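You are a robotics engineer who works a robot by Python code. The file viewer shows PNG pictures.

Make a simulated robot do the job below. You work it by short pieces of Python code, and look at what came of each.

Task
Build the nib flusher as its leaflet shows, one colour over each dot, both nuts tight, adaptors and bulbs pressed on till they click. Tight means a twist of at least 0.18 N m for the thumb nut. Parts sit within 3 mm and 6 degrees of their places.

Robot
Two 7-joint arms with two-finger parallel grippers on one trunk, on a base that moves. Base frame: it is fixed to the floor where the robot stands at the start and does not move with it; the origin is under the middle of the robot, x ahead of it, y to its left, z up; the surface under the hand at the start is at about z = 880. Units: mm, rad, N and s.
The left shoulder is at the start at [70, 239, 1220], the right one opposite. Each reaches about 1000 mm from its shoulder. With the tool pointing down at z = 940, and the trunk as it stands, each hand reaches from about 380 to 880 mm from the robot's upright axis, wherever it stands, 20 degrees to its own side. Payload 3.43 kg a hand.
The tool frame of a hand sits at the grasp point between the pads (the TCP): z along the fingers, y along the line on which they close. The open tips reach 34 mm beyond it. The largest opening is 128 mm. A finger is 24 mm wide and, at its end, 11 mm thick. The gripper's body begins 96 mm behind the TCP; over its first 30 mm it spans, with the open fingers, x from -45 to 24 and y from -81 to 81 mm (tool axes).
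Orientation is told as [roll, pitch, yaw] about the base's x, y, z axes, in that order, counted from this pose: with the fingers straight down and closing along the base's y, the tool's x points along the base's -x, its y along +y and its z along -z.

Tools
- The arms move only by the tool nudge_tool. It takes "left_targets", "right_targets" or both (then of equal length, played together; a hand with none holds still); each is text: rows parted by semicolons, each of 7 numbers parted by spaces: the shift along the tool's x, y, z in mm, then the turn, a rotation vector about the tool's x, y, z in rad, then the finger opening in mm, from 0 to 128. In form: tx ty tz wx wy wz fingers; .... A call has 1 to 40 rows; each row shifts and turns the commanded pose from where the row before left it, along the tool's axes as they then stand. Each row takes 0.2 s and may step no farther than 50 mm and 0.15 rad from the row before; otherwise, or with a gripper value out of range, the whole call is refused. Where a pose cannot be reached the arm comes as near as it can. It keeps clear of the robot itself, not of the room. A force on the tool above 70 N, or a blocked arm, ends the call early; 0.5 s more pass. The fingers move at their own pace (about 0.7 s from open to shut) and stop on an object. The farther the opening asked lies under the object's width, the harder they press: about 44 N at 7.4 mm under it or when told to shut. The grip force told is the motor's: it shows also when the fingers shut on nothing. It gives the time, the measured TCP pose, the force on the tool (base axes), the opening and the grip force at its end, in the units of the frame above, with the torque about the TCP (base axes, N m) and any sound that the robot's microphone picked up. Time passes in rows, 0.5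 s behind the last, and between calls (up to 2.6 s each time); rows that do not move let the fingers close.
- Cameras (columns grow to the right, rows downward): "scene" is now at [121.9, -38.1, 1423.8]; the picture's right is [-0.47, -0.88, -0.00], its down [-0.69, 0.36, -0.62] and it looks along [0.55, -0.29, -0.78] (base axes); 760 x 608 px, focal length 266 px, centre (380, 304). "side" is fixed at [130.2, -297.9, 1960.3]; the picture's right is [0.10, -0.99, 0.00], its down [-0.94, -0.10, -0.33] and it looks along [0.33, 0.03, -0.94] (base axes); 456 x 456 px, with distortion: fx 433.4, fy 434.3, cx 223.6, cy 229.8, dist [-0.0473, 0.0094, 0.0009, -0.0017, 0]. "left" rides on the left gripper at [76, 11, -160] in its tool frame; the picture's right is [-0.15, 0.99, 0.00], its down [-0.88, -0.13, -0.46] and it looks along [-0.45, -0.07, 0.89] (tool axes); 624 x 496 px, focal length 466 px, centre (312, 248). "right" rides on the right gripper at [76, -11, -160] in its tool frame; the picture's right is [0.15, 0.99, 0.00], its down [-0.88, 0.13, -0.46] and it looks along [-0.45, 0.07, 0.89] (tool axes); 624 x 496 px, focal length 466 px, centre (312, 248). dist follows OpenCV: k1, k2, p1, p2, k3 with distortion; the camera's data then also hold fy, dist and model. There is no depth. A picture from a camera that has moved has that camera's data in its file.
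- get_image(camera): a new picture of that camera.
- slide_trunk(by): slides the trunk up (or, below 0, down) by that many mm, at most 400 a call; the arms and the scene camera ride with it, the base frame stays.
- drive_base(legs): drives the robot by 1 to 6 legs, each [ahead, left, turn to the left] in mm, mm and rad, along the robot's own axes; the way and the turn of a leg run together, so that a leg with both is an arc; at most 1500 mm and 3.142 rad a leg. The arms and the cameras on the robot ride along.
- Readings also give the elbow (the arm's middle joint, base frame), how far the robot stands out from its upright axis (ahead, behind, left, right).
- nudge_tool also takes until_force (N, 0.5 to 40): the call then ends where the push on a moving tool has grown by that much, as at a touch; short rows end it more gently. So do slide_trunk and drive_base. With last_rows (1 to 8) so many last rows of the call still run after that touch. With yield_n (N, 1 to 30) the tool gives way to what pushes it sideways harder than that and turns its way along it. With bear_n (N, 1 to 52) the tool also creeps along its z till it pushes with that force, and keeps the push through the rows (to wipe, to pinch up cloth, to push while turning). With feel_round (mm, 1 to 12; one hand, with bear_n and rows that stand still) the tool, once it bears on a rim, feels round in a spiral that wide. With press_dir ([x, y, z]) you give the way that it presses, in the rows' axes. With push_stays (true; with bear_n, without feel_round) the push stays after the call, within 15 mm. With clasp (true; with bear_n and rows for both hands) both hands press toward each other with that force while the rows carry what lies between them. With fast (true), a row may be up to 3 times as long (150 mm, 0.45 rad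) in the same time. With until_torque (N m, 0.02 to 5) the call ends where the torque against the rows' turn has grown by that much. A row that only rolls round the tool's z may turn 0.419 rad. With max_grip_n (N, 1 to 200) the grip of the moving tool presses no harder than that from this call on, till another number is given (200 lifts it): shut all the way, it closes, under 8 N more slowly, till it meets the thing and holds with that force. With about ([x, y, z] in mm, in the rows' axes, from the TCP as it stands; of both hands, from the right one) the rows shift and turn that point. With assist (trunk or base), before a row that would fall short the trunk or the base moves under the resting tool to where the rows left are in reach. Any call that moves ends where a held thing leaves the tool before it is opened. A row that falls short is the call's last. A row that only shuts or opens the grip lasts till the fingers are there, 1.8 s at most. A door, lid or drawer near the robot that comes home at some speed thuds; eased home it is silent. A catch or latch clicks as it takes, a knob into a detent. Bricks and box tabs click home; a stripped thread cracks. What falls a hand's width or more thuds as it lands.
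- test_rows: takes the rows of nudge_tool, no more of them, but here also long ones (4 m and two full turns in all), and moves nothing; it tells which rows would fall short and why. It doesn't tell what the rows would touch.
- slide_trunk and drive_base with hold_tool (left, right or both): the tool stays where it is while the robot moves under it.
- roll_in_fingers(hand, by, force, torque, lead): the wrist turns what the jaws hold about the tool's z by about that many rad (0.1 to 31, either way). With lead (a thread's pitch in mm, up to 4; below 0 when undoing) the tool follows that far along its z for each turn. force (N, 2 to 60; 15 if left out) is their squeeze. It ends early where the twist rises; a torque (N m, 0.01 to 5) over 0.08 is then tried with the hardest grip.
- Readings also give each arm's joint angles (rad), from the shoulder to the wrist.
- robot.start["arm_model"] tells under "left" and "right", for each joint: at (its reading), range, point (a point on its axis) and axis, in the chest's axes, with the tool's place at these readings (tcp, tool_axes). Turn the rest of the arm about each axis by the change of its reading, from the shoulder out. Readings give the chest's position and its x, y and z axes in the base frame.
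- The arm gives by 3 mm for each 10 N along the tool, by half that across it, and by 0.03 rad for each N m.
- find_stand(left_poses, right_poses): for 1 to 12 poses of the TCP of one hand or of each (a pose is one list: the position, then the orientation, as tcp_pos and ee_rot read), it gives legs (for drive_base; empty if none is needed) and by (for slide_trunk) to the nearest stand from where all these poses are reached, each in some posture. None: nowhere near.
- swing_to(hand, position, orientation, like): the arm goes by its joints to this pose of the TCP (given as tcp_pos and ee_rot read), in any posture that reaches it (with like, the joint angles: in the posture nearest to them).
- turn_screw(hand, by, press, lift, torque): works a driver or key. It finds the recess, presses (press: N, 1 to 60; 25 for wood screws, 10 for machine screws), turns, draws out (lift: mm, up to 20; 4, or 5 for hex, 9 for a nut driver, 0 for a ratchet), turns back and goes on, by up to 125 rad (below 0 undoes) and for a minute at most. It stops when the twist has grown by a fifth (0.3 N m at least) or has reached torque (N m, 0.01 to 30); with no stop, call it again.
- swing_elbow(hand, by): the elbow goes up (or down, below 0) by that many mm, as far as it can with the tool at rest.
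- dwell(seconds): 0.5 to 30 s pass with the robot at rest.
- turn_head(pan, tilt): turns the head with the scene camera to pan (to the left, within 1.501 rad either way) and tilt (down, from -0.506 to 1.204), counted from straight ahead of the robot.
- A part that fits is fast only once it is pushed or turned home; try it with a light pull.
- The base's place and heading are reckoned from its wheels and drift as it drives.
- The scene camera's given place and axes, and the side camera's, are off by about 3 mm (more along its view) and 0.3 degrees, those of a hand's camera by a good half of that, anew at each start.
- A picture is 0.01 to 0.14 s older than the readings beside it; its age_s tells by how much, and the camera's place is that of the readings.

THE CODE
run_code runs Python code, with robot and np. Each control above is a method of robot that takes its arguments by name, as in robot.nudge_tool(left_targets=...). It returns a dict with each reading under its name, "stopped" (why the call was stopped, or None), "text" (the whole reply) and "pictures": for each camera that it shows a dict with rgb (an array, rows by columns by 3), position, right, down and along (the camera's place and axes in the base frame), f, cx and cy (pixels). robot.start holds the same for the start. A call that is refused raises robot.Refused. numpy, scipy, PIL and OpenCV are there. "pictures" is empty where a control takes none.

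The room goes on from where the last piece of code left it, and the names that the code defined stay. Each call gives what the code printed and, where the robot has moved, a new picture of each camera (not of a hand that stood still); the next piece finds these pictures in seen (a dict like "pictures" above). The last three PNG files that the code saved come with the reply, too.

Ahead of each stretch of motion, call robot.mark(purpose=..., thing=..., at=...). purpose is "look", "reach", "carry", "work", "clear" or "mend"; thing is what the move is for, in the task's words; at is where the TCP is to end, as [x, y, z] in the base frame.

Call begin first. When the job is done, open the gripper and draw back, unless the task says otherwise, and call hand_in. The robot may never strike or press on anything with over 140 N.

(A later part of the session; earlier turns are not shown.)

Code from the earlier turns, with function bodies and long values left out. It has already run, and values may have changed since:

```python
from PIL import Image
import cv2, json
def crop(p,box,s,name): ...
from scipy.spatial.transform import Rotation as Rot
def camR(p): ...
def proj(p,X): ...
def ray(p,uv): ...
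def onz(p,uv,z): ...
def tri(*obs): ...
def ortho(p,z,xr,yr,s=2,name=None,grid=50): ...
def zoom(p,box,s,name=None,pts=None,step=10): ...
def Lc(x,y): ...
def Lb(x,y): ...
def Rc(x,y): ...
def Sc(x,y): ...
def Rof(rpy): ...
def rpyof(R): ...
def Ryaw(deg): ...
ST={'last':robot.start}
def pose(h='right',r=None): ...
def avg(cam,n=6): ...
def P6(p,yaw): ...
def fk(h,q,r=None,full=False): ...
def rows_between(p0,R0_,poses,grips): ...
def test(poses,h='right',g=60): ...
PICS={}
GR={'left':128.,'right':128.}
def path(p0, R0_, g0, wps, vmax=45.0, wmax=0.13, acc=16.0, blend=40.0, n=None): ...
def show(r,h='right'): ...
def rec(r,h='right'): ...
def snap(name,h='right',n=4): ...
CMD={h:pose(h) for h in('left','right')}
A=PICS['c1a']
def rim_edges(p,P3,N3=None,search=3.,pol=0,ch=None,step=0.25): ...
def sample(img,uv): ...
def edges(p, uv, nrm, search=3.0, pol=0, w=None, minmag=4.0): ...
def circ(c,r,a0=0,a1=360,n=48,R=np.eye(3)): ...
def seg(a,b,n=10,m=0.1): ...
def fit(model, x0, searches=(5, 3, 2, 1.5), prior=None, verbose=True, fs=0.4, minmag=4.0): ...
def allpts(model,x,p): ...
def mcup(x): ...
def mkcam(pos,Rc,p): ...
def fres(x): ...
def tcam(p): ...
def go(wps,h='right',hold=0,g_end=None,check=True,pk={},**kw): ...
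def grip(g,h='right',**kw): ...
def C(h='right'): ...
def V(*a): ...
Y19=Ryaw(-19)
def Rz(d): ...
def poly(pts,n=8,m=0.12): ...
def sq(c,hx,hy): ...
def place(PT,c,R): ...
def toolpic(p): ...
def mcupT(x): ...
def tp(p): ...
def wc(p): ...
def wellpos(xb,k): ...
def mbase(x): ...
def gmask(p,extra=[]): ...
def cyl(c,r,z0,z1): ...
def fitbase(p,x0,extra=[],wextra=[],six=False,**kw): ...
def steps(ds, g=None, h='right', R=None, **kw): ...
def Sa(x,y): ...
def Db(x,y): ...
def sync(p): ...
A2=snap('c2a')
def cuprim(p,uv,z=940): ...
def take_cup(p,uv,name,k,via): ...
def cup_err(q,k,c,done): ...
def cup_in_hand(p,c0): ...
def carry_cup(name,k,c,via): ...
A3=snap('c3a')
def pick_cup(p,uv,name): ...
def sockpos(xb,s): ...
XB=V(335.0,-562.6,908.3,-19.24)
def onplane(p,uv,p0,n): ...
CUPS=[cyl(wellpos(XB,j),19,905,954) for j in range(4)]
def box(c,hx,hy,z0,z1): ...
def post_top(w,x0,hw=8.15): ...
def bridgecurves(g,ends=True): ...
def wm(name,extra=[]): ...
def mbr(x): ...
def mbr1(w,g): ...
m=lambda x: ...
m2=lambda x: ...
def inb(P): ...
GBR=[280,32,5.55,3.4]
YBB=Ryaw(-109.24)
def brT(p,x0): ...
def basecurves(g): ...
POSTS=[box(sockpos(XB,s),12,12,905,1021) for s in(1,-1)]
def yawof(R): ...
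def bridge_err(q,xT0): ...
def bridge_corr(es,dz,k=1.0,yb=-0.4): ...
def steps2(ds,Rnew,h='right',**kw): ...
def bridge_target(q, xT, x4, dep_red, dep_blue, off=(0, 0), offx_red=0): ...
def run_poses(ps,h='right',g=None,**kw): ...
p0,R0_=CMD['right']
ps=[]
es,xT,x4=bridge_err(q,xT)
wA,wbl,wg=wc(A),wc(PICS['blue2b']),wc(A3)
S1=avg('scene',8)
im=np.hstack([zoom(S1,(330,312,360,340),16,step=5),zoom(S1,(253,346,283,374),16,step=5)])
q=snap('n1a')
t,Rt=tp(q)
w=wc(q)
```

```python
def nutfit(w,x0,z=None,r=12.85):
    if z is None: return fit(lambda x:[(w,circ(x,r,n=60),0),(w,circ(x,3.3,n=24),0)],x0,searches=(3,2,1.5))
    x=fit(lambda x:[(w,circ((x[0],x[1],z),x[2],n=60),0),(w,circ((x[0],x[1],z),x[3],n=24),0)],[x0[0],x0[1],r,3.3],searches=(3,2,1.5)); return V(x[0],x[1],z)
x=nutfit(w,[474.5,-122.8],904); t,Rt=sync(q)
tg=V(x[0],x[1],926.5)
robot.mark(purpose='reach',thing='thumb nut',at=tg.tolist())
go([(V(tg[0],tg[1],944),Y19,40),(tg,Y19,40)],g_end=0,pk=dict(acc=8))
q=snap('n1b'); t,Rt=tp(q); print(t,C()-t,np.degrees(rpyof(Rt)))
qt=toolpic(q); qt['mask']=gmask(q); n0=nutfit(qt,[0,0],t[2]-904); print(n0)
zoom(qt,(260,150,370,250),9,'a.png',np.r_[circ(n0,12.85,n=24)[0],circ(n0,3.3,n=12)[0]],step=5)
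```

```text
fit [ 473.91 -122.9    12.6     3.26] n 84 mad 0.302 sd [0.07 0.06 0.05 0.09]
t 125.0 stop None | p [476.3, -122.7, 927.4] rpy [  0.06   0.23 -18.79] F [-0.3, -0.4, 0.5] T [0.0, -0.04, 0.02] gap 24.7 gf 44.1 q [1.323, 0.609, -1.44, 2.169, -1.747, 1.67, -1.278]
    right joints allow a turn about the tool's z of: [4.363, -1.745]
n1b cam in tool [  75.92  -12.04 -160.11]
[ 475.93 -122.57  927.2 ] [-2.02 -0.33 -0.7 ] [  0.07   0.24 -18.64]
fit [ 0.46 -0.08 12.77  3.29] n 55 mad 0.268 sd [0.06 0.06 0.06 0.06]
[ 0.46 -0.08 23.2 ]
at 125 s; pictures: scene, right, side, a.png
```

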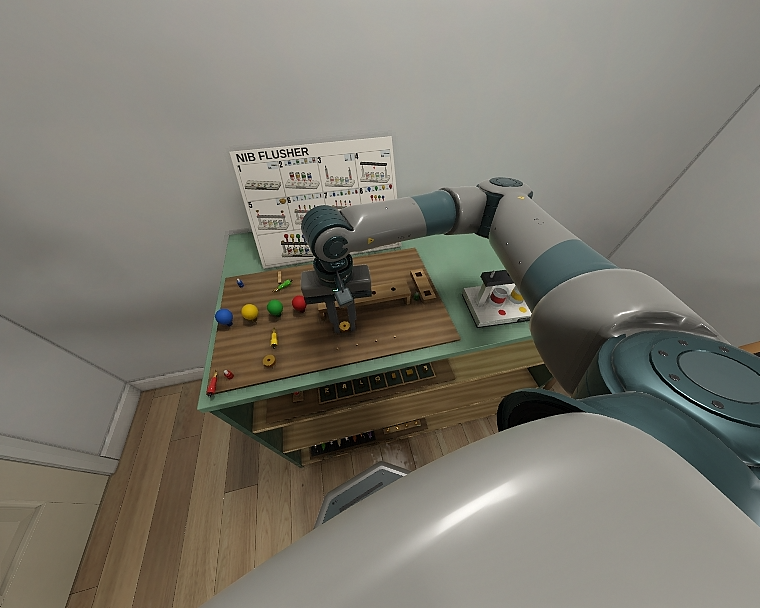

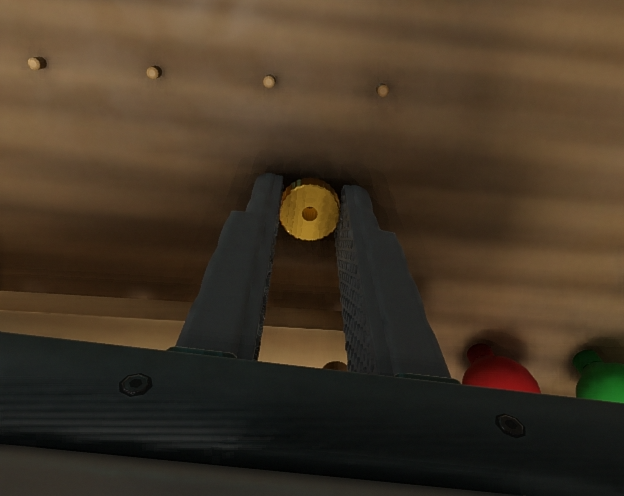

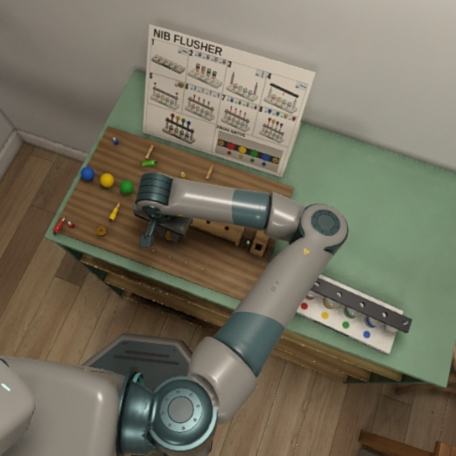

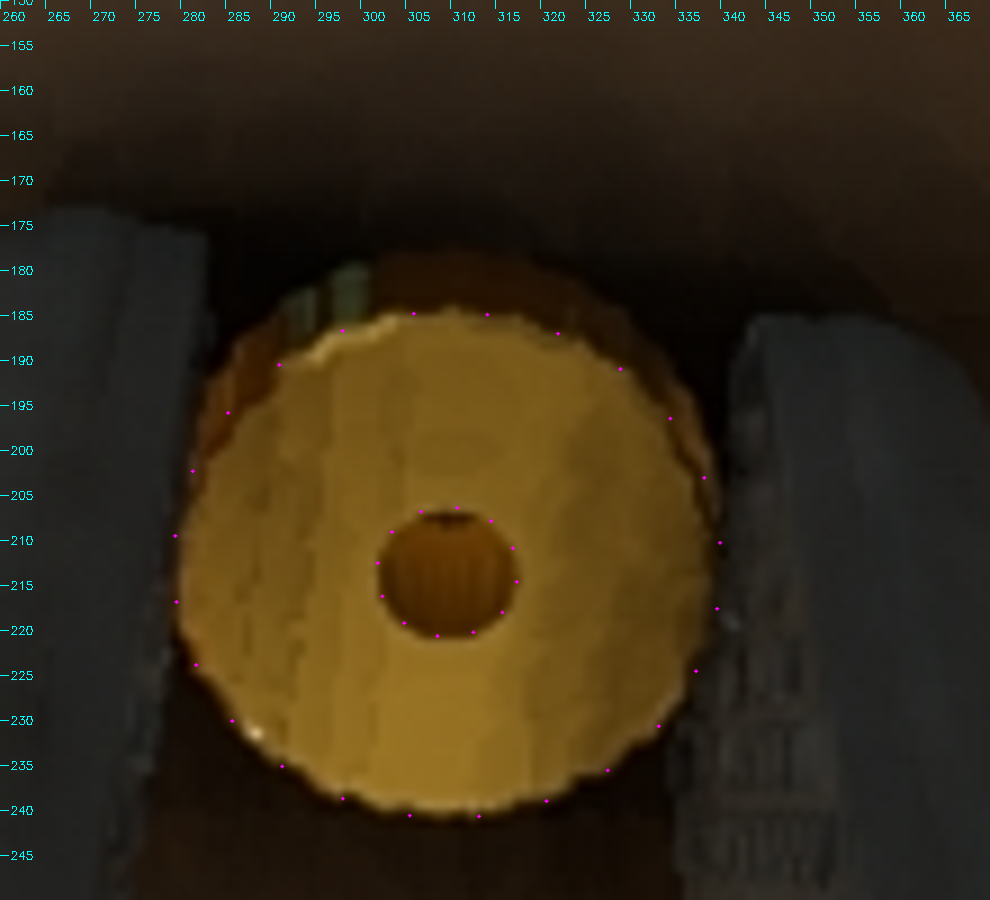

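```python
sync(q); Y25=Ryaw(-25)
st=sockpos(V(335.8,-562.8,908,-19.24),-1); tg=V(st[0],st[1],1018.7+39+42)
robot.mark(purpose='carry',thing='thumb nut',at=[st[0],st[1],1055])
go([(C()+V(0,0,80),Y19,0),((400,-380,1100),Y19,0),(tg+V(0,0,10),Y25,0),(tg,Y25,0)],pk=dict(blend=40))
q=snap('n1c'); t,Rt=tp(q); print(t,C()-t,np.degrees(rpyof(Rt)))
def fitbridge(p,x0,extra=[],wextra=[],**kw):
    w=wc(p); mk=gmask(p,extra).astype(np.uint8)
    for e in wextra: cv2.fillConvexPoly(mk,cv2.convexHull(np.clip(proj(w,e),-3000,3000).astype(np.int32)),0)
    w['mask']=cv2.erode(mk,np.ones((3,3),np.uint8))>0
    m=mbr1(w,GBR); x=fit(m,x0,**kw); ST['fitpts']=(w,allpts(m,x,w)); return x
def brpos(x,y,dz=0): return V(*x[:3])+Rz(x[3])@V(0,y,dz)
XBR=V(336,-562.8,1002,-19.24)
STUDS=[cyl(brpos(XBR,s*125),5,1000,1020) for s in(1,-1)]
xr=fitbridge(q,XBR,[cyl((0.5,0),14,22,40)],STUDS,searches=(5,3,2,1.5))
w=wc(q); zoom(w,(230,90,450,260),6,'a.png',np.r_[ST['fitpts'][1],circ(brpos(xr,-125,16.5),2.4,n=12)[0]])
```

```text
t 130.2 stop None | p [294.3, -679.4, 1098.6] rpy [  0.23   0.11 -25.04] F [0.1, 1.0, -0.9] T [0.01, 0.02, -0.01] gap 24.7 gf 43.9 q [1.33, 1.906, -1.098, 1.888, -1.414, 1.777, -2.688]
    right joints allow a turn about the tool's z of: [5.76, -0.175]
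n1c cam in tool [  75.46  -12.17 -159.7 ]
[ 294.34 -679.34 1097.97] [ 0.26 -1.48  1.73] [  0.3    0.14 -24.86]
fit [ 336.19 -562.01 1000.97  -19.24] n 88 mad 0.16 sd [0.06 0.04 0.15 0.03]
at 130 s; pictures: scene, right, side, a.png
```

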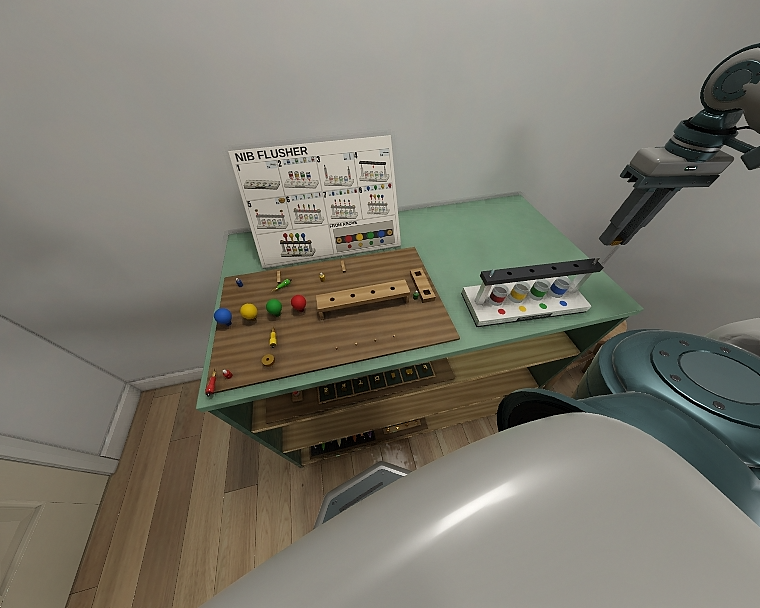

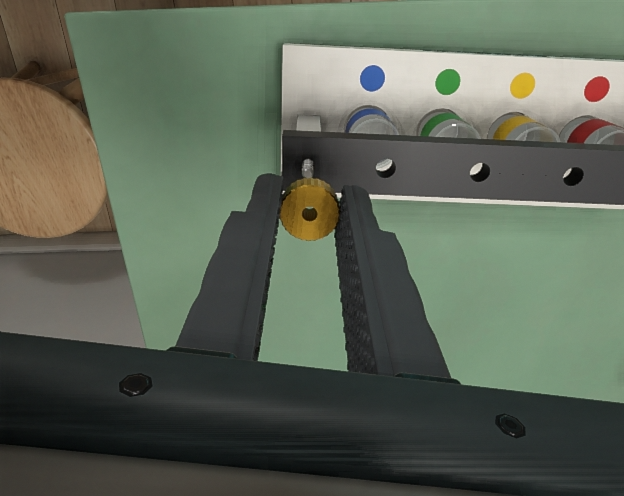

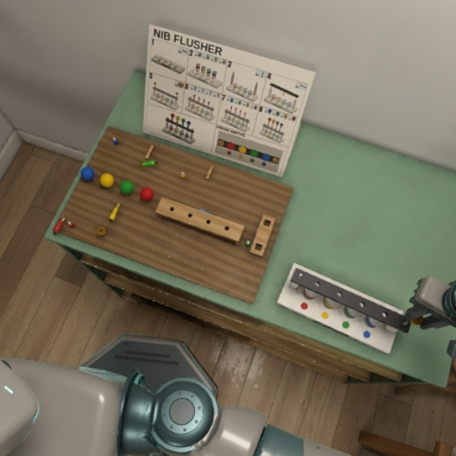

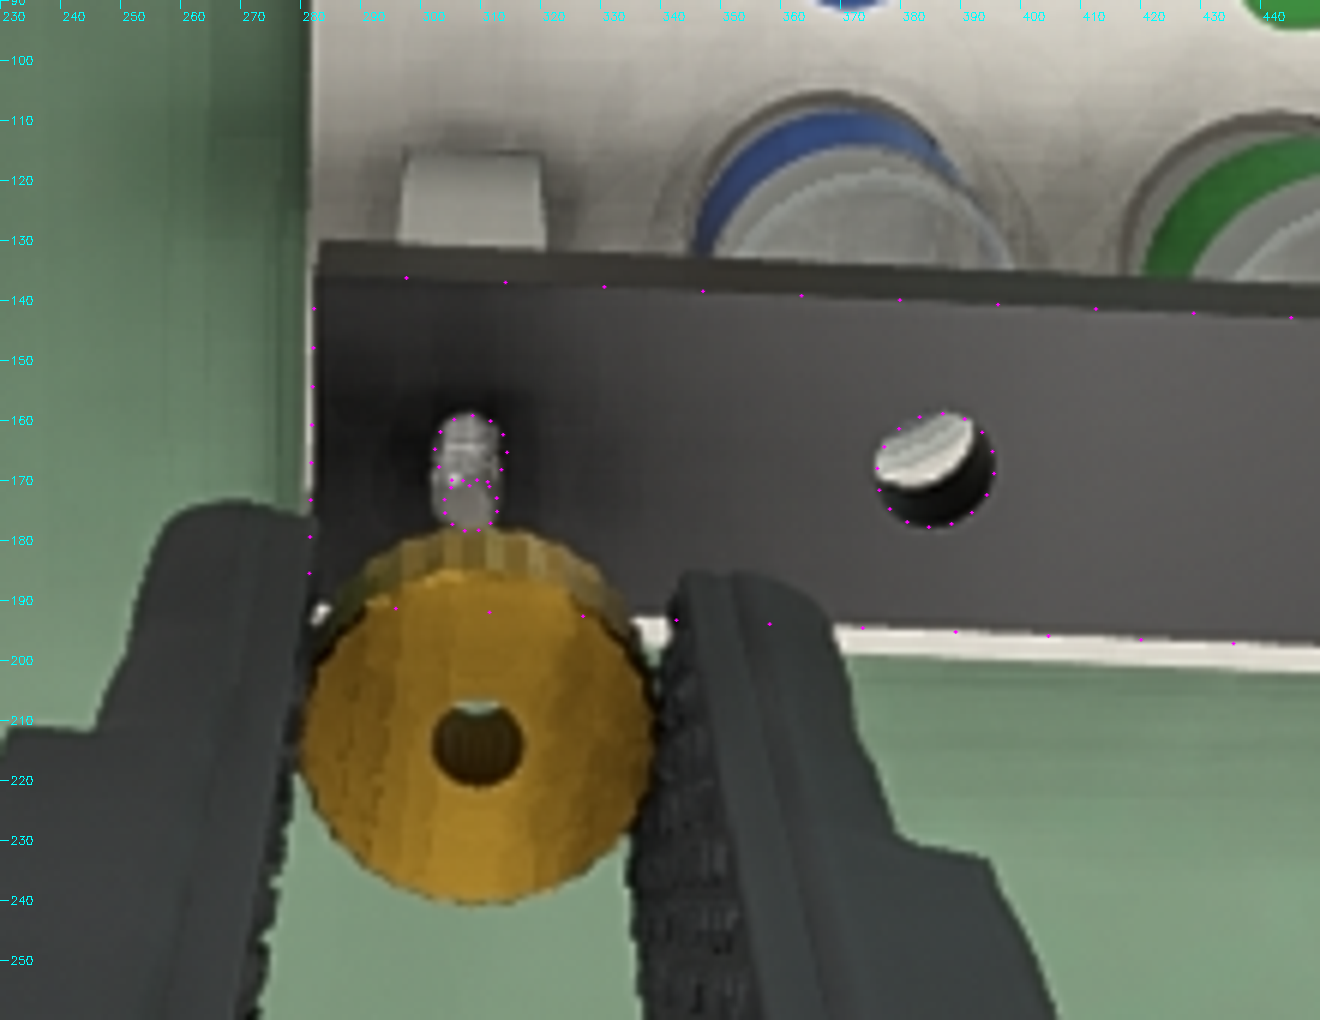

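```python
def nut_err(q,n,s,xr0,others=[]):
    t,Rt=tp(q); xr=fitbridge(q,xr0,[cyl(n[:2],14,n[2]-1,n[2]+17)],STUDS+others,searches=(4,3,2,1.5))
    e=brpos(xr,s*125,16.5)-(t+Rt@(n+V(0,0,15.7))); print('tip - nut bottom',e,'cmd-true',C()-t,'rpy',np.degrees(rpyof(Rt))); return e,xr
e,xr=nut_err(q,n0,-1,xr)
go([(C()+V(e[0],e[1],e[2]+12),Y25,0),(C()+V(e[0],e[1],e[2]+5),Y25,0)],pk=dict(acc=8))
q=snap('n1d'); e,xr=nut_err(q,n0,-1,xr)
```

```text
fit [ 336.19 -562.01 1000.99  -19.24] n 87 mad 0.14 sd [0.05 0.04 0.13 0.02]
tip - nut bottom [  1.09  -1.03 -41.59] cmd-true [ 0.26 -1.48  1.73] rpy [  0.3    0.14 -24.86]
t 131.8 stop None | p [297.9, -681.1, 1061.2] rpy [  0.34   0.11 -25.04] F [-0.7, -1.2, -0.2] T [-0.03, -0.03, 0.02] gap 24.7 gf 44.3 q [1.306, 1.918, -1.189, 1.906, -1.438, 1.663, -2.695]
    right joints allow a turn about the tool's z of: [5.76, -0.175]
n1d cam in tool [  77.13  -12.29 -159.82]
fit [ 335.74 -563.18 1001.35  -19.21] n 75 mad 0.118 sd [0.04 0.03 0.09 0.02]
tip - nut bottom [-1.36 -0.49 -4.02] cmd-true [-0.67 -0.84  2.34] rpy [  0.23   0.06 -24.85]
at 132 s; pictures: scene, right, side
```

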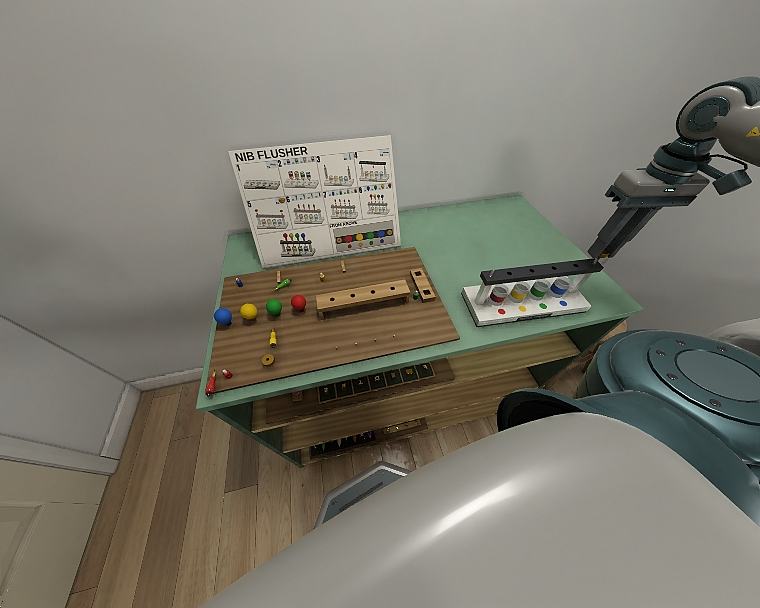

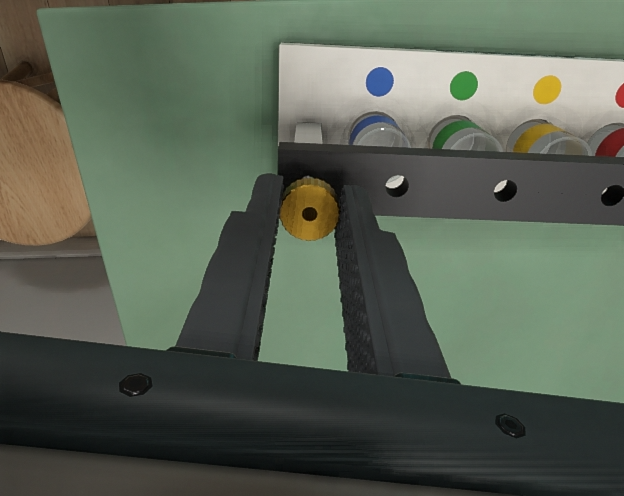

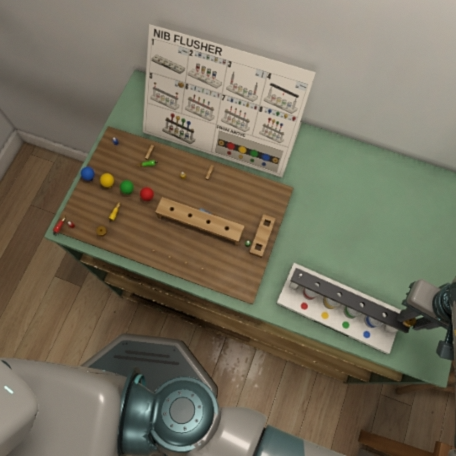

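```python
r=steps([(e[0]*0.85,e[1]*0.85-0.1,-1)]+[(0,0,-2)]*8,until_force=4)
q=snap('n1e'); e,xr=nut_err(q,n0,-1,xr)
```

```text
t 134.1 stop None | p [295.0, -681.4, 1044.0] rpy [  0.34   0.11 -25.04] F [0.2, 0.2, -1.9] T [-0.01, 0.0, 0.0] gap 24.7 gf 43.8 q [1.295, 1.93, -1.232, 1.916, -1.449, 1.609, -2.702]
    right joints allow a turn about the tool's z of: [5.76, -0.175]
n1e cam in tool [  76.34  -13.03 -160.23]
fit [ 334.97 -563.58 1001.49  -19.45] n 57 mad 0.135 sd [0.1  0.05 0.19 0.03]
tip - nut bottom [ 0.27  0.44 13.08] cmd-true [ 0.98 -0.16  2.3 ] rpy [  0.24   0.18 -24.89]
at 134 s; pictures: scene, right, side
```

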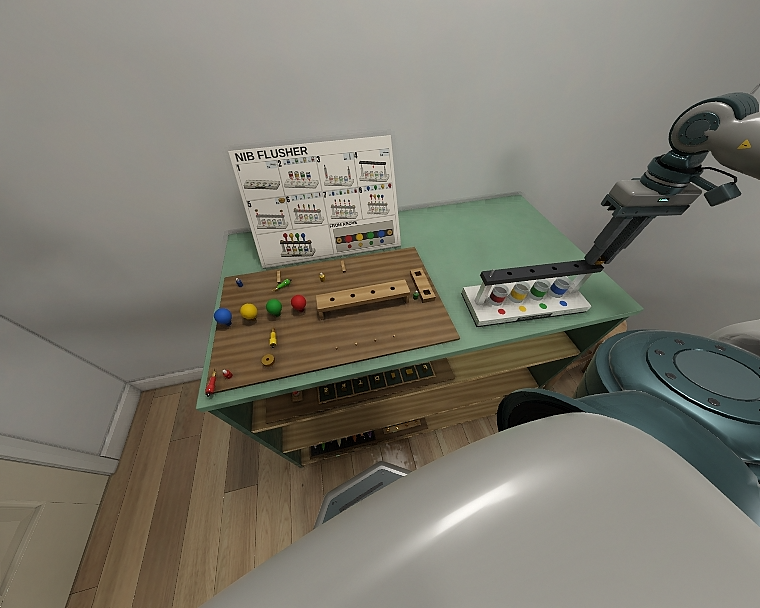

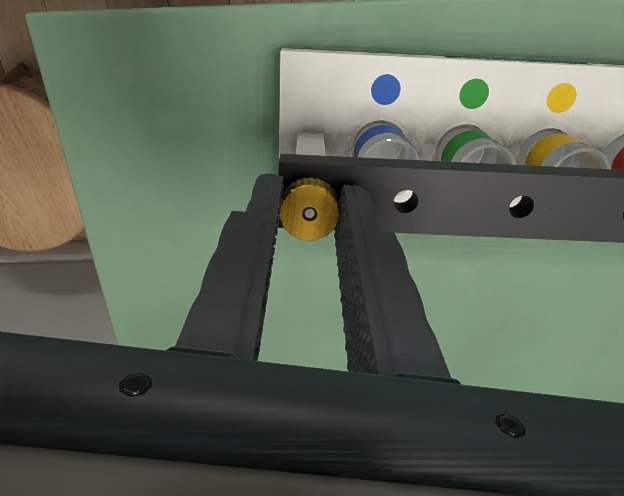

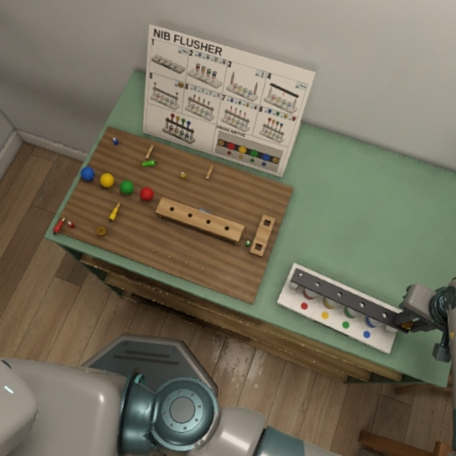

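```python
r=steps([(0.1,0.2,-1)]+[(0,0,-1.3)]*5,until_force=4)
q=snap('n1f'); e,xr=nut_err(q,n0,-1,xr)
```

```text
t 135.3 stop stopped in row 4 (right hand): the force on the tool changed by as much as was asked; the commanded pose now lies on the row's line, as far along as the tool got | p [295.2, -681.2, 1044.0] rpy [  0.23   0.11 -25.04] F [0.4, 0.5, 0.4] T [0.0, 0.02, 0.0] gap 24.7 gf 43.7 q [1.292, 1.929, -1.23, 1.916, -1.45, 1.609, -2.7]
    right joints allow a turn about the tool's z of: [5.76, -0.175] | stopped in row 4 (right hand): the force on the tool changed by as much as was asked; the commanded pose now lies on the row's line, as far along as the tool got
n1f cam in tool [  76.3   -13.22 -160.2 ]
fit [ 335.04 -563.47 1001.42  -19.42] n 57 mad 0.112 sd [0.08 0.04 0.15 0.02]
tip - nut bottom [ 0.28  0.41 13.05] cmd-true [1.48 0.84 0.23] rpy [  0.17   0.21 -24.89]
at 135 s; pictures: scene, side
```

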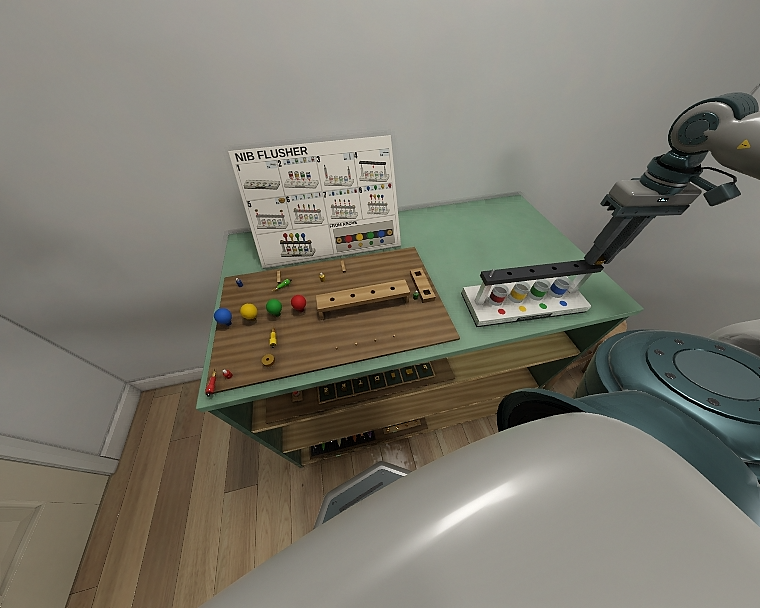

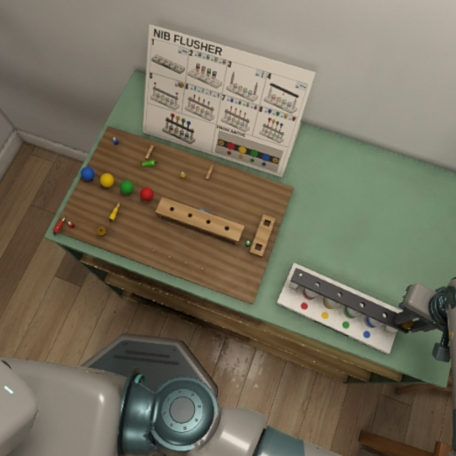

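```python
robot.mark(purpose='work',thing='thumb nut',at=(C()+V(0,0,-3.4)).tolist())
r=rec(robot.roll_in_fingers(hand='right',by=28,force=15,torque=0.26,lead=1.0))
CMD['right']=pose(); GR['right']=r['right_finger_gap']
q=snap('n1g'); t,Rt=tp(q); print(t,np.degrees(rpyof(Rt)))
zoom(q,(230,130,400,280),6,'a.png')
```

```text
t 196.0 stop None | p [294.5, -680.5, 1042.3] rpy [ 0.34 -0.11 25.21] F [0.3, 0.6, -0.4] T [0.0, 0.0, -0.02] gap 39.3 gf 0.1 q [-0.03, 2.41, -0.915, 1.918, -0.63, 0.696, 2.155]
    fingers rolled: 21.118 | strokes: 7
n1g cam in tool [  75.88  -11.58 -160.52]
[ 294.36 -680.4  1042.61] [ 0.27 -0.19 25.31]
at 196 s; pictures: scene, right, side, a.png
```

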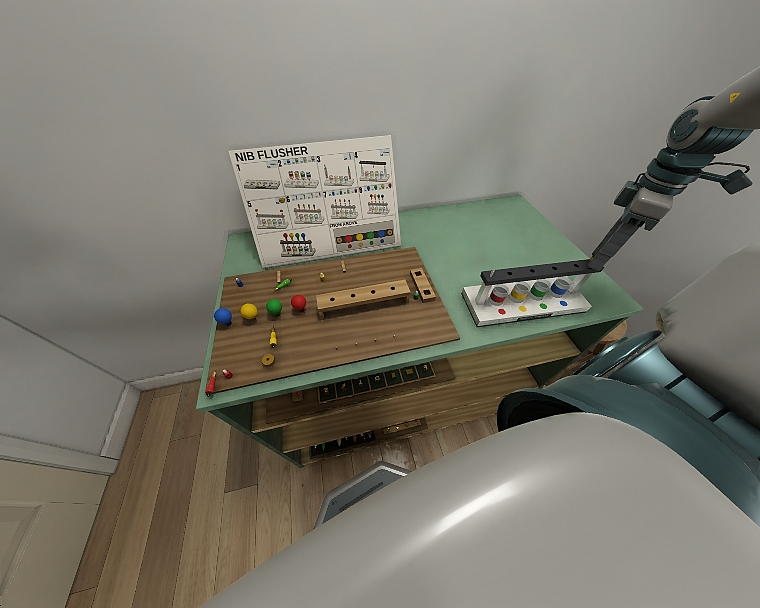

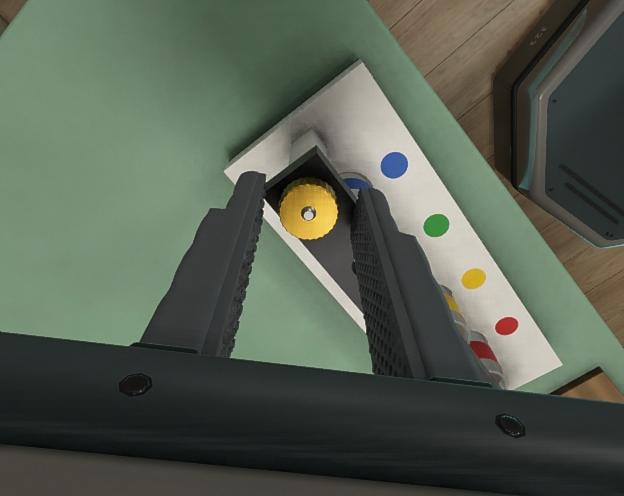

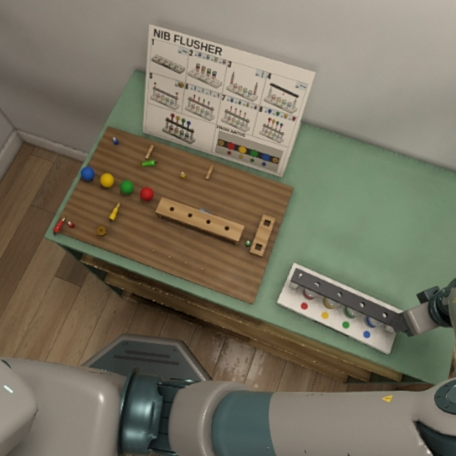

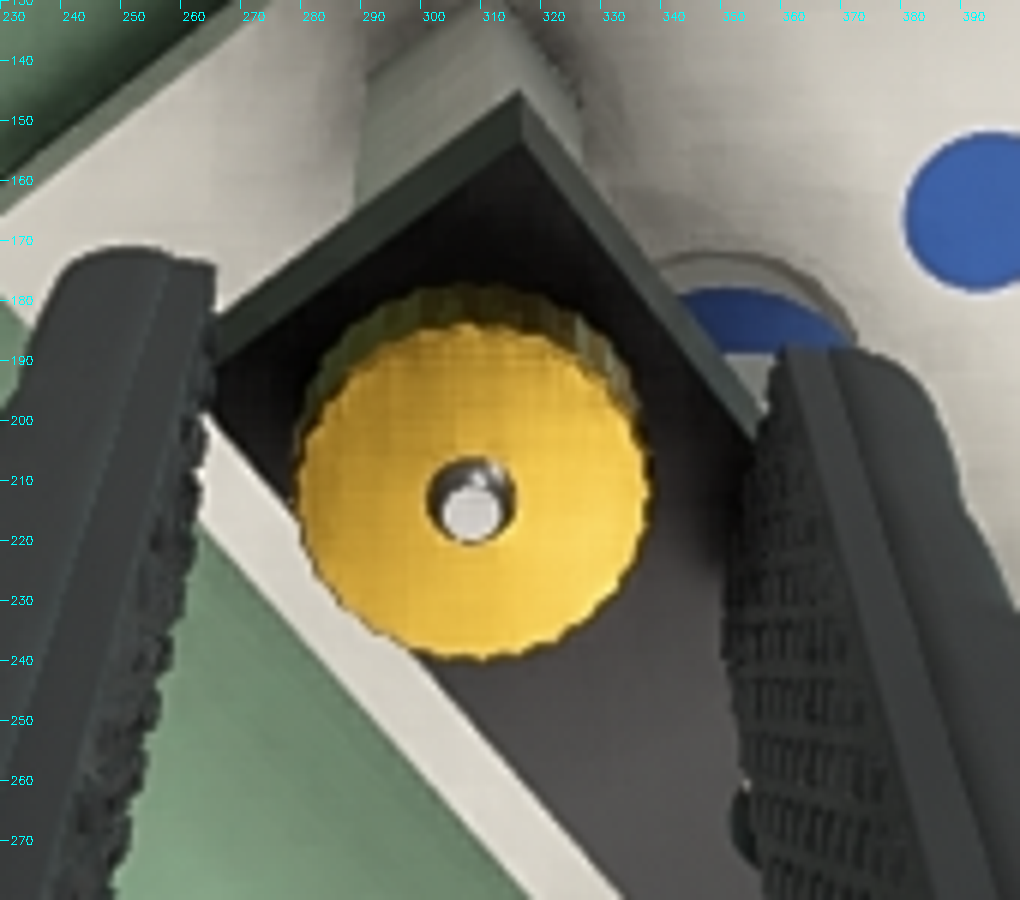

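```python
print(r['text'])
x4=fitbase(q,XB,[cyl((0.5,0),14,22,40)],CUPS+POSTS+[np.array([brpos(XBR,y,dz)+Rz(-19.2)@V(dx,0,0) for y in(-142,142) for dz in(1,-17) for dx in(-18,18)])],searches=(4,3,2,1.5))
xr=fitbridge(q,XBR,[cyl((0.5,0),14,22,40)],[],searches=(4,3,2,1.5))
qt=toolpic(q); qt['mask']=gmask(q); n1=nutfit(qt,[0.5,-0.3,24],r=12.77); print(n1,'nut top over bridge',(t+Rt@n1-xr[:3])[2],'over base',(t+Rt@n1-x4[:3])[2])
```

```text
clock: 196.0
left_tcp_pos: [397.8, 451.8, 1200.1]
left_ee_rot: [-0.007, 0.002, 0.348]
left_contact_force: [0.1, -0.3, 0.2]
left_mean force: [-0.05, -0.08, -0.01]
left_torque: [0.02, -0.03, 0.04]
left_finger_gap: 128.2
left_finger_force: 0.1
left_joint angles: [2.082, 1.37, -1.48, 2.1, 1.99, -2.009, 1.182]
left_elbow: [171.4, 651.9, 1280.7]
right_tcp_pos: [294.5, -680.5, 1042.3]
right_ee_rot: [0.006, -0.002, 0.44]
right_contact_force: [0.3, 0.6, -0.4]
right_mean force: [0.13, 0.28, -0.14]
right_torque: [0.0, 0.0, -0.02]
right_finger_gap: 39.3
right_finger_force: 0.1
right_joint angles: [-0.03, 2.41, -0.915, 1.918, -0.63, 0.696, 2.155]
right_elbow: [96.2, -544.5, 1520.5]
trunk travel left (down, up): [-700.0, 240.0]
robot x, y, heading: [-4.1, -0.2, 0.003]
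stands out: [455.0, 299.0, 727.0, 751.0]
chest position: [3.0, 0.2, 1218.7]
chest axes: [[1.0, 0.0, -0.0021], [0.0, 1.0, 0.0001], [0.0021, -0.0001, 1.0]]
head pan, tilt: [-0.485, 0.895]
fingers rolled: 21.118
strokes: 7
fit [ 335.66 -562.66  907.96  -19.22] n 169 mad 0.082 sd [0.02 0.02 0.05 0.01]
fit [ 336.49 -562.48 1000.66  -19.32] n 10 mad 0.059 sd [0.35 0.08 0.59 0.11]
fit [-1.9  -0.3  29.14] n 82 mad 0.377 sd [0.51 0.11 1.14]
[-1.9  -0.3  29.14] nut top over bridge 12.825493277446412 over base 105.52438157031645
at 196 s; pictures: none, as the robot has not moved
```

```python
r=rec(robot.roll_in_fingers(hand='right',by=12,force=15,torque=0.26,lead=1.0))
CMD['right']=pose(); GR['right']=r['right_finger_gap']
q=snap('n1h'); t,Rt=tp(q); print(t,np.degrees(rpyof(Rt)),r['right_elbow'])
zoom(q,(230,130,400,280),6,'a.png')
```

```text
t 262.6 stop None | p [294.8, -681.3, 1042.5] rpy [ 0.06 -0.4  -1.49] F [-0.2, -0.8, 0.4] T [0.0, 0.0, -0.01] gap 40.1 gf 0.0 q [-0.241, 2.529, -0.979, 1.923, -0.194, 0.581, 2.236]
    fingers rolled: 12.008 | strokes: 8
n1h cam in tool [  75.33  -11.13 -158.44]
[ 294.79 -680.19 1040.52] [ 0.13 -0.3  -1.31] [169.2, -507.2, 1539.0]
at 263 s; pictures: scene, right, side, a.png
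```

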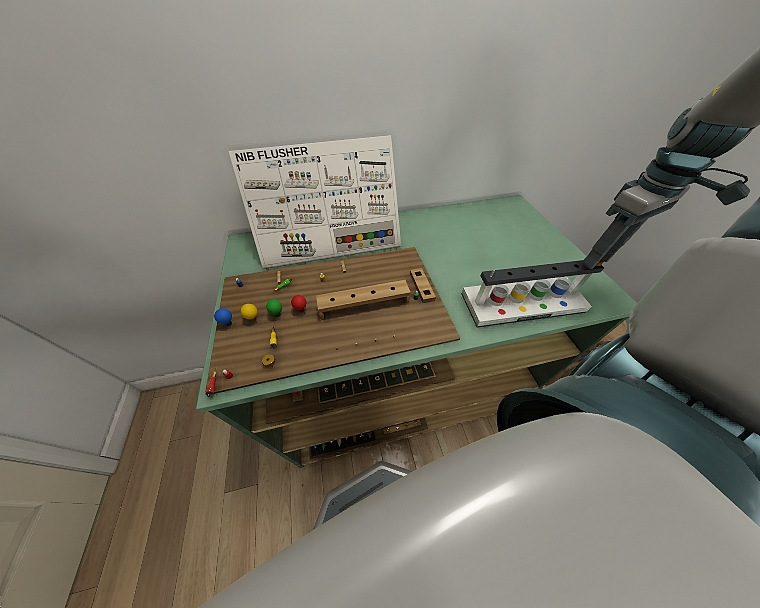

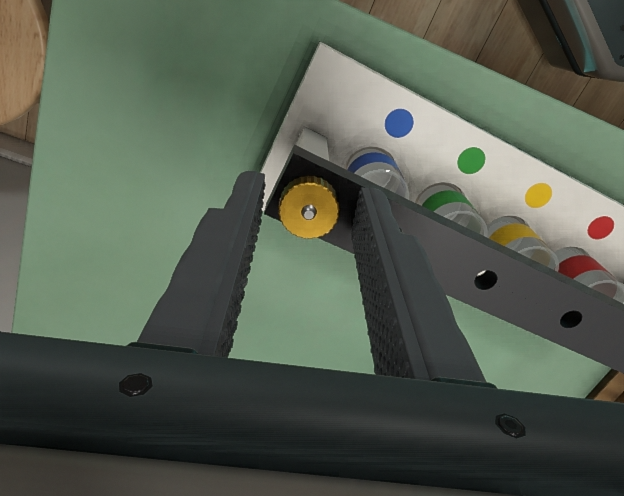

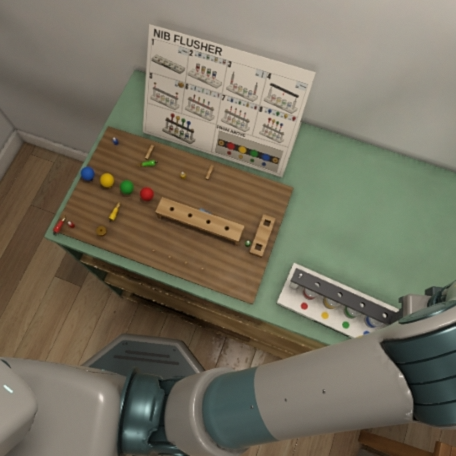

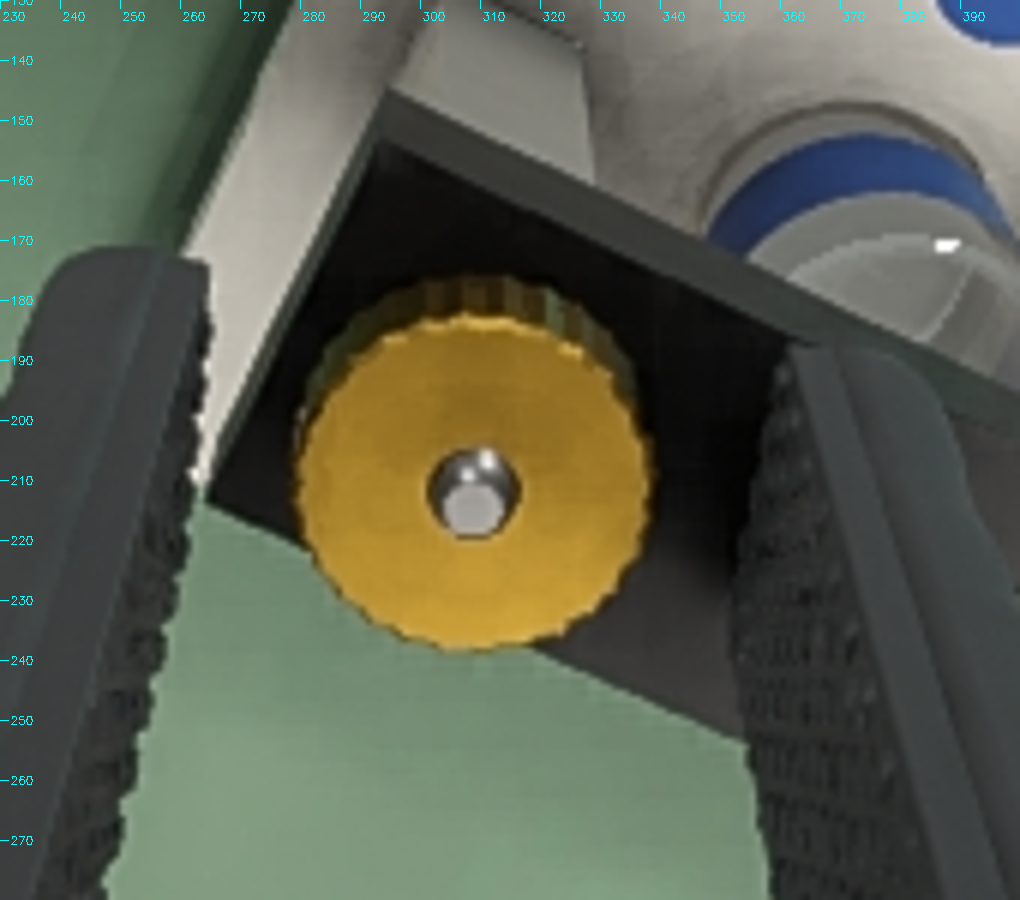

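```python
def roll(ang,g,step=0.41,h='right',dz=0.,**kw):
    n=int(np.ceil(abs(ang)/step)); 
    w=np.ones(n)
    if n>4: w=np.r_[0.5,np.ones(n-1),0.5]
    w=w/w.sum()*ang
    rows='; '.join('0 0 %.4f 0 0 %.5f %.2f'%(dz*x/(2*np.pi),x,g) for x in w)
    if kw.pop('test',False): return robot.test_rows(**{h+'_targets':rows})['text']
    r=rec(robot.nudge_tool(**{h+'_targets':rows},**kw),h); GR[h]=g
    if r['stopped'] or 'bear_n' in kw: CMD[h]=pose(h)
    else: CMD[h]=(CMD[h][0]+CMD[h][1]@V(0,0,dz*ang/(2*np.pi)),CMD[h][1]@Rot.from_rotvec([0,0,ang]).as_matrix())
    return r
print(roll(-4.6,38,test=True))
robot.mark(purpose='work',thing='thumb nut',at=C().tolist())
r=roll(-4.6,38); print(r['right_elbow'])
q=snap('n1i'); t,Rt=tp(q); print(t,np.degrees(rpyof(Rt)))
zoom(q,(230,130,400,280),6,'a.png')
```

```text
every row is in reach
t 265.8 stop None | p [294.6, -681.2, 1039.2] rpy [  0.23   0.29 -97.86] F [0.9, -0.9, 1.2] T [0.02, 0.02, -0.05] gap 38.4 gf 0.0 q [0.621, 2.086, -0.939, 1.92, -1.241, 1.208, -1.517]
    right joints allow a turn about the tool's z of: [5.411, -1.571]
[-24.9, -625.2, 1384.1]
n1i cam in tool [  74.34  -10.72 -161.27]
[ 295.98 -682.35 1040.06] [  0.32   0.39 -97.71]
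at 266 s; pictures: scene, right, side, a.png
```

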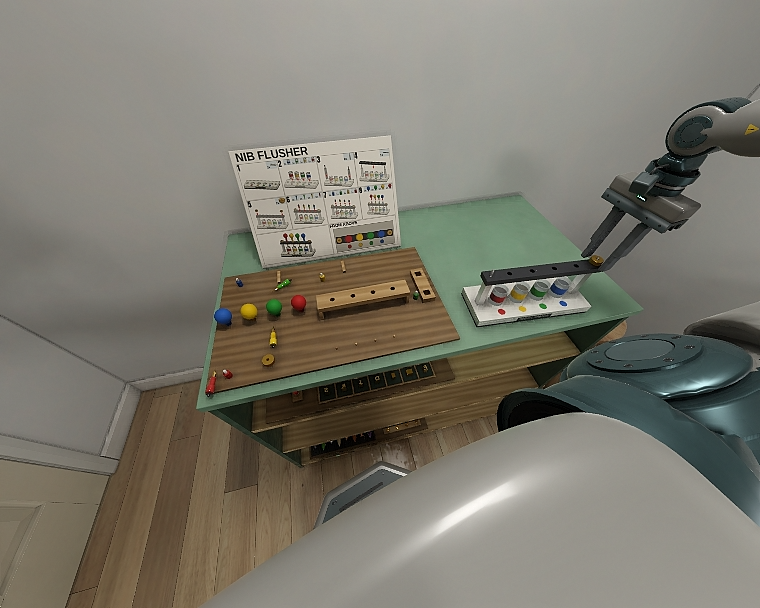

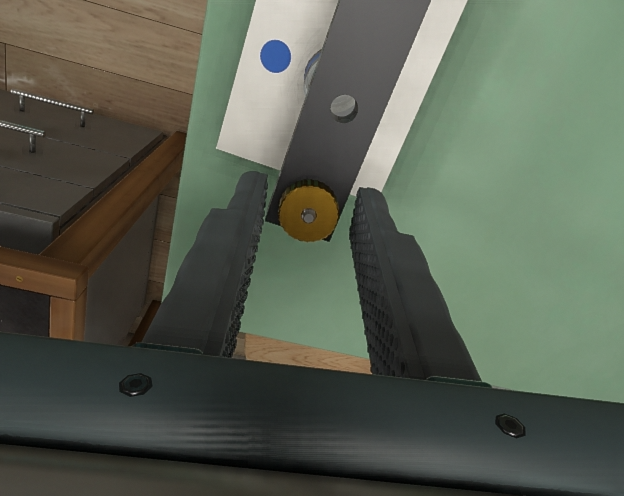

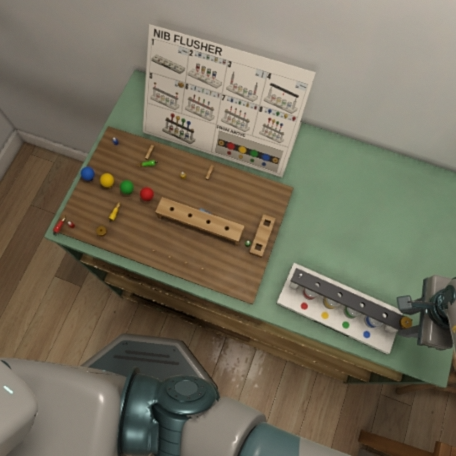

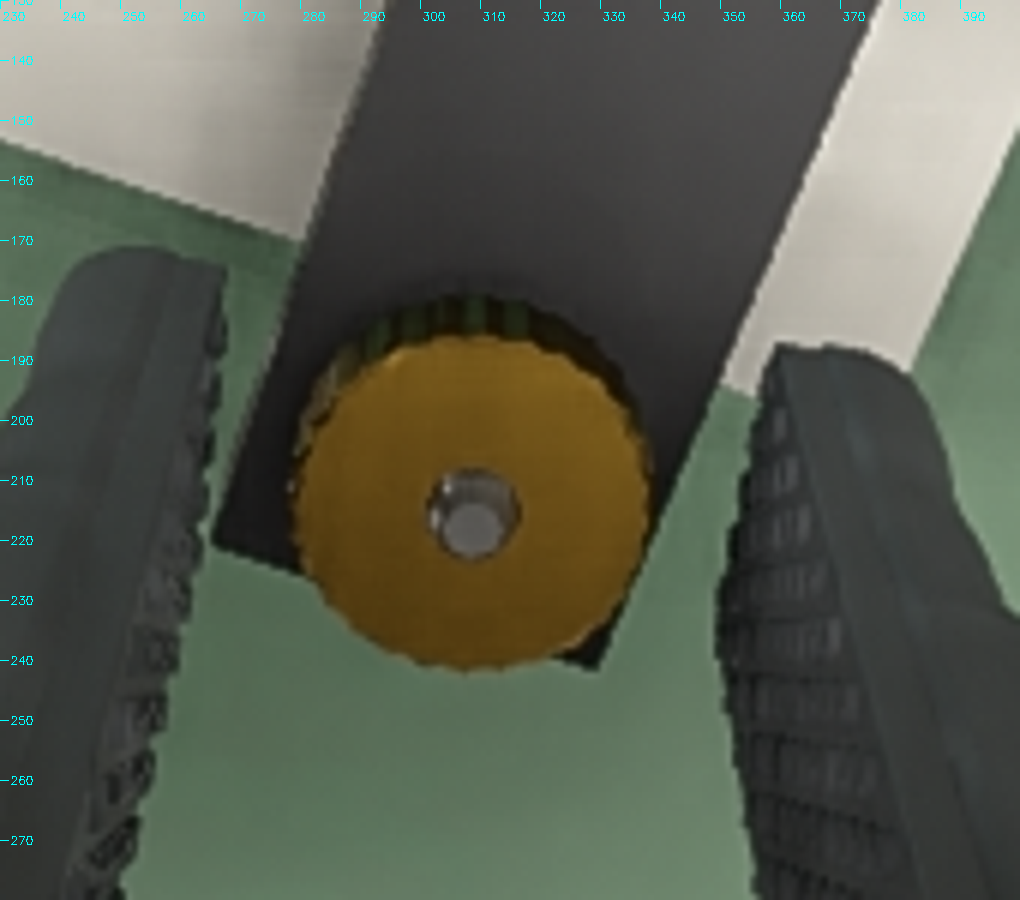

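```python
def incam_bridge(p,xr):
    w=wc(p); Rb=Rz(xr[3]); return mkcam((w['position']-xr[:3])@Rb,camR(w)@Rb,p)
cams=[]
for n in ('n1h','n1i'):
    xr=fitbridge(PICS[n],XBR,[cyl((0.5,0),14,20,40)],[],searches=(4,3,2,1.5)); cams.append(incam_bridge(PICS[n],xr)); print('tips over bridge',(tp(PICS[n])[0][2]-34-xr[2]))
for c_,n in zip(cams,('n1h','n1i')): c_['mask']=gmask(PICS[n])
x=fit(lambda x:[(c_,circ(x[:3],x[3],n=60),0) for c_ in cams],[0,-125,15,12.77],searches=(3,2,1.5))
print(tri((cams[0],(309,215)),(cams[1],(309,218.2))))
zk=fit(lambda y:[(cams[1],circ((x[0],x[1],y[0]),12.77,60,140,20),0)],[x[2]-8],searches=(3,2))
```

```text
fit [ 334.34 -563.97 1002.63  -19.17] n 57 mad 0.21 sd [0.08 0.07 0.13 0.04]
tips over bridge 3.8947966726274217
fit [ 336.53 -563.36 1005.77  -19.28] n 23 mad 0.153 sd [0.11 0.12 0.37 0.07]
tips over bridge 0.2903330469089269
fit [  -0.49 -123.86   15.36   12.43] n 99 mad 0.524 sd [0.17 0.12 0.33 0.1 ]
(array([  -0.14, -123.81,   19.08]), [[-0.6, 0.6], [-0.6, -0.6]])
fit [8.56] n 20 mad 0.302 sd [0.26]
at 266 s; pictures: none, as the robot has not moved
```

```python
r=grip(0,max_grip_n=12)
r=roll(4.0,0,step=0.3,until_torque=0.08); print(r['right_elbow'])
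q=snap('n1j'); zoom(q,(230,130,400,280),6,'a.png')
```

```text
t 267.2 stop None | p [294.9, -681.1, 1039.4] rpy [ -0.06   0.34 -97.8 ] F [-0.8, -0.7, -0.5] T [-0.01, -0.01, 0.0] gap 25.3 gf 9.0 q [0.618, 2.084, -0.934, 1.918, -1.239, 1.213, -1.515]
    right joints allow a turn about the tool's z of: [5.411, -1.571]
t 268.4 stop stopped in row 3 (right hand): the torque grew by the amount asked; the commanded pose is now the measured one | p [294.5, -681.0, 1039.5] rpy [  -0.06    0.29 -122.38] F [0.0, -0.1, -0.5] T [0.03, 0.03, 0.02] gap 24.8 gf 10.9 q [0.56, 2.108, -0.92, 1.923, -1.215, 1.166, -1.101]
    right joints allow a turn about the tool's z of: [5.061, -1.92] | stopped in row 3 (right hand): the torque grew by the amount asked; the commanded pose is now the measured one
[-18.8, -620.6, 1398.2]
n1j cam in tool [  76.05   -9.99 -161.01]
at 268 s; pictures: scene, right, side, a.png
```

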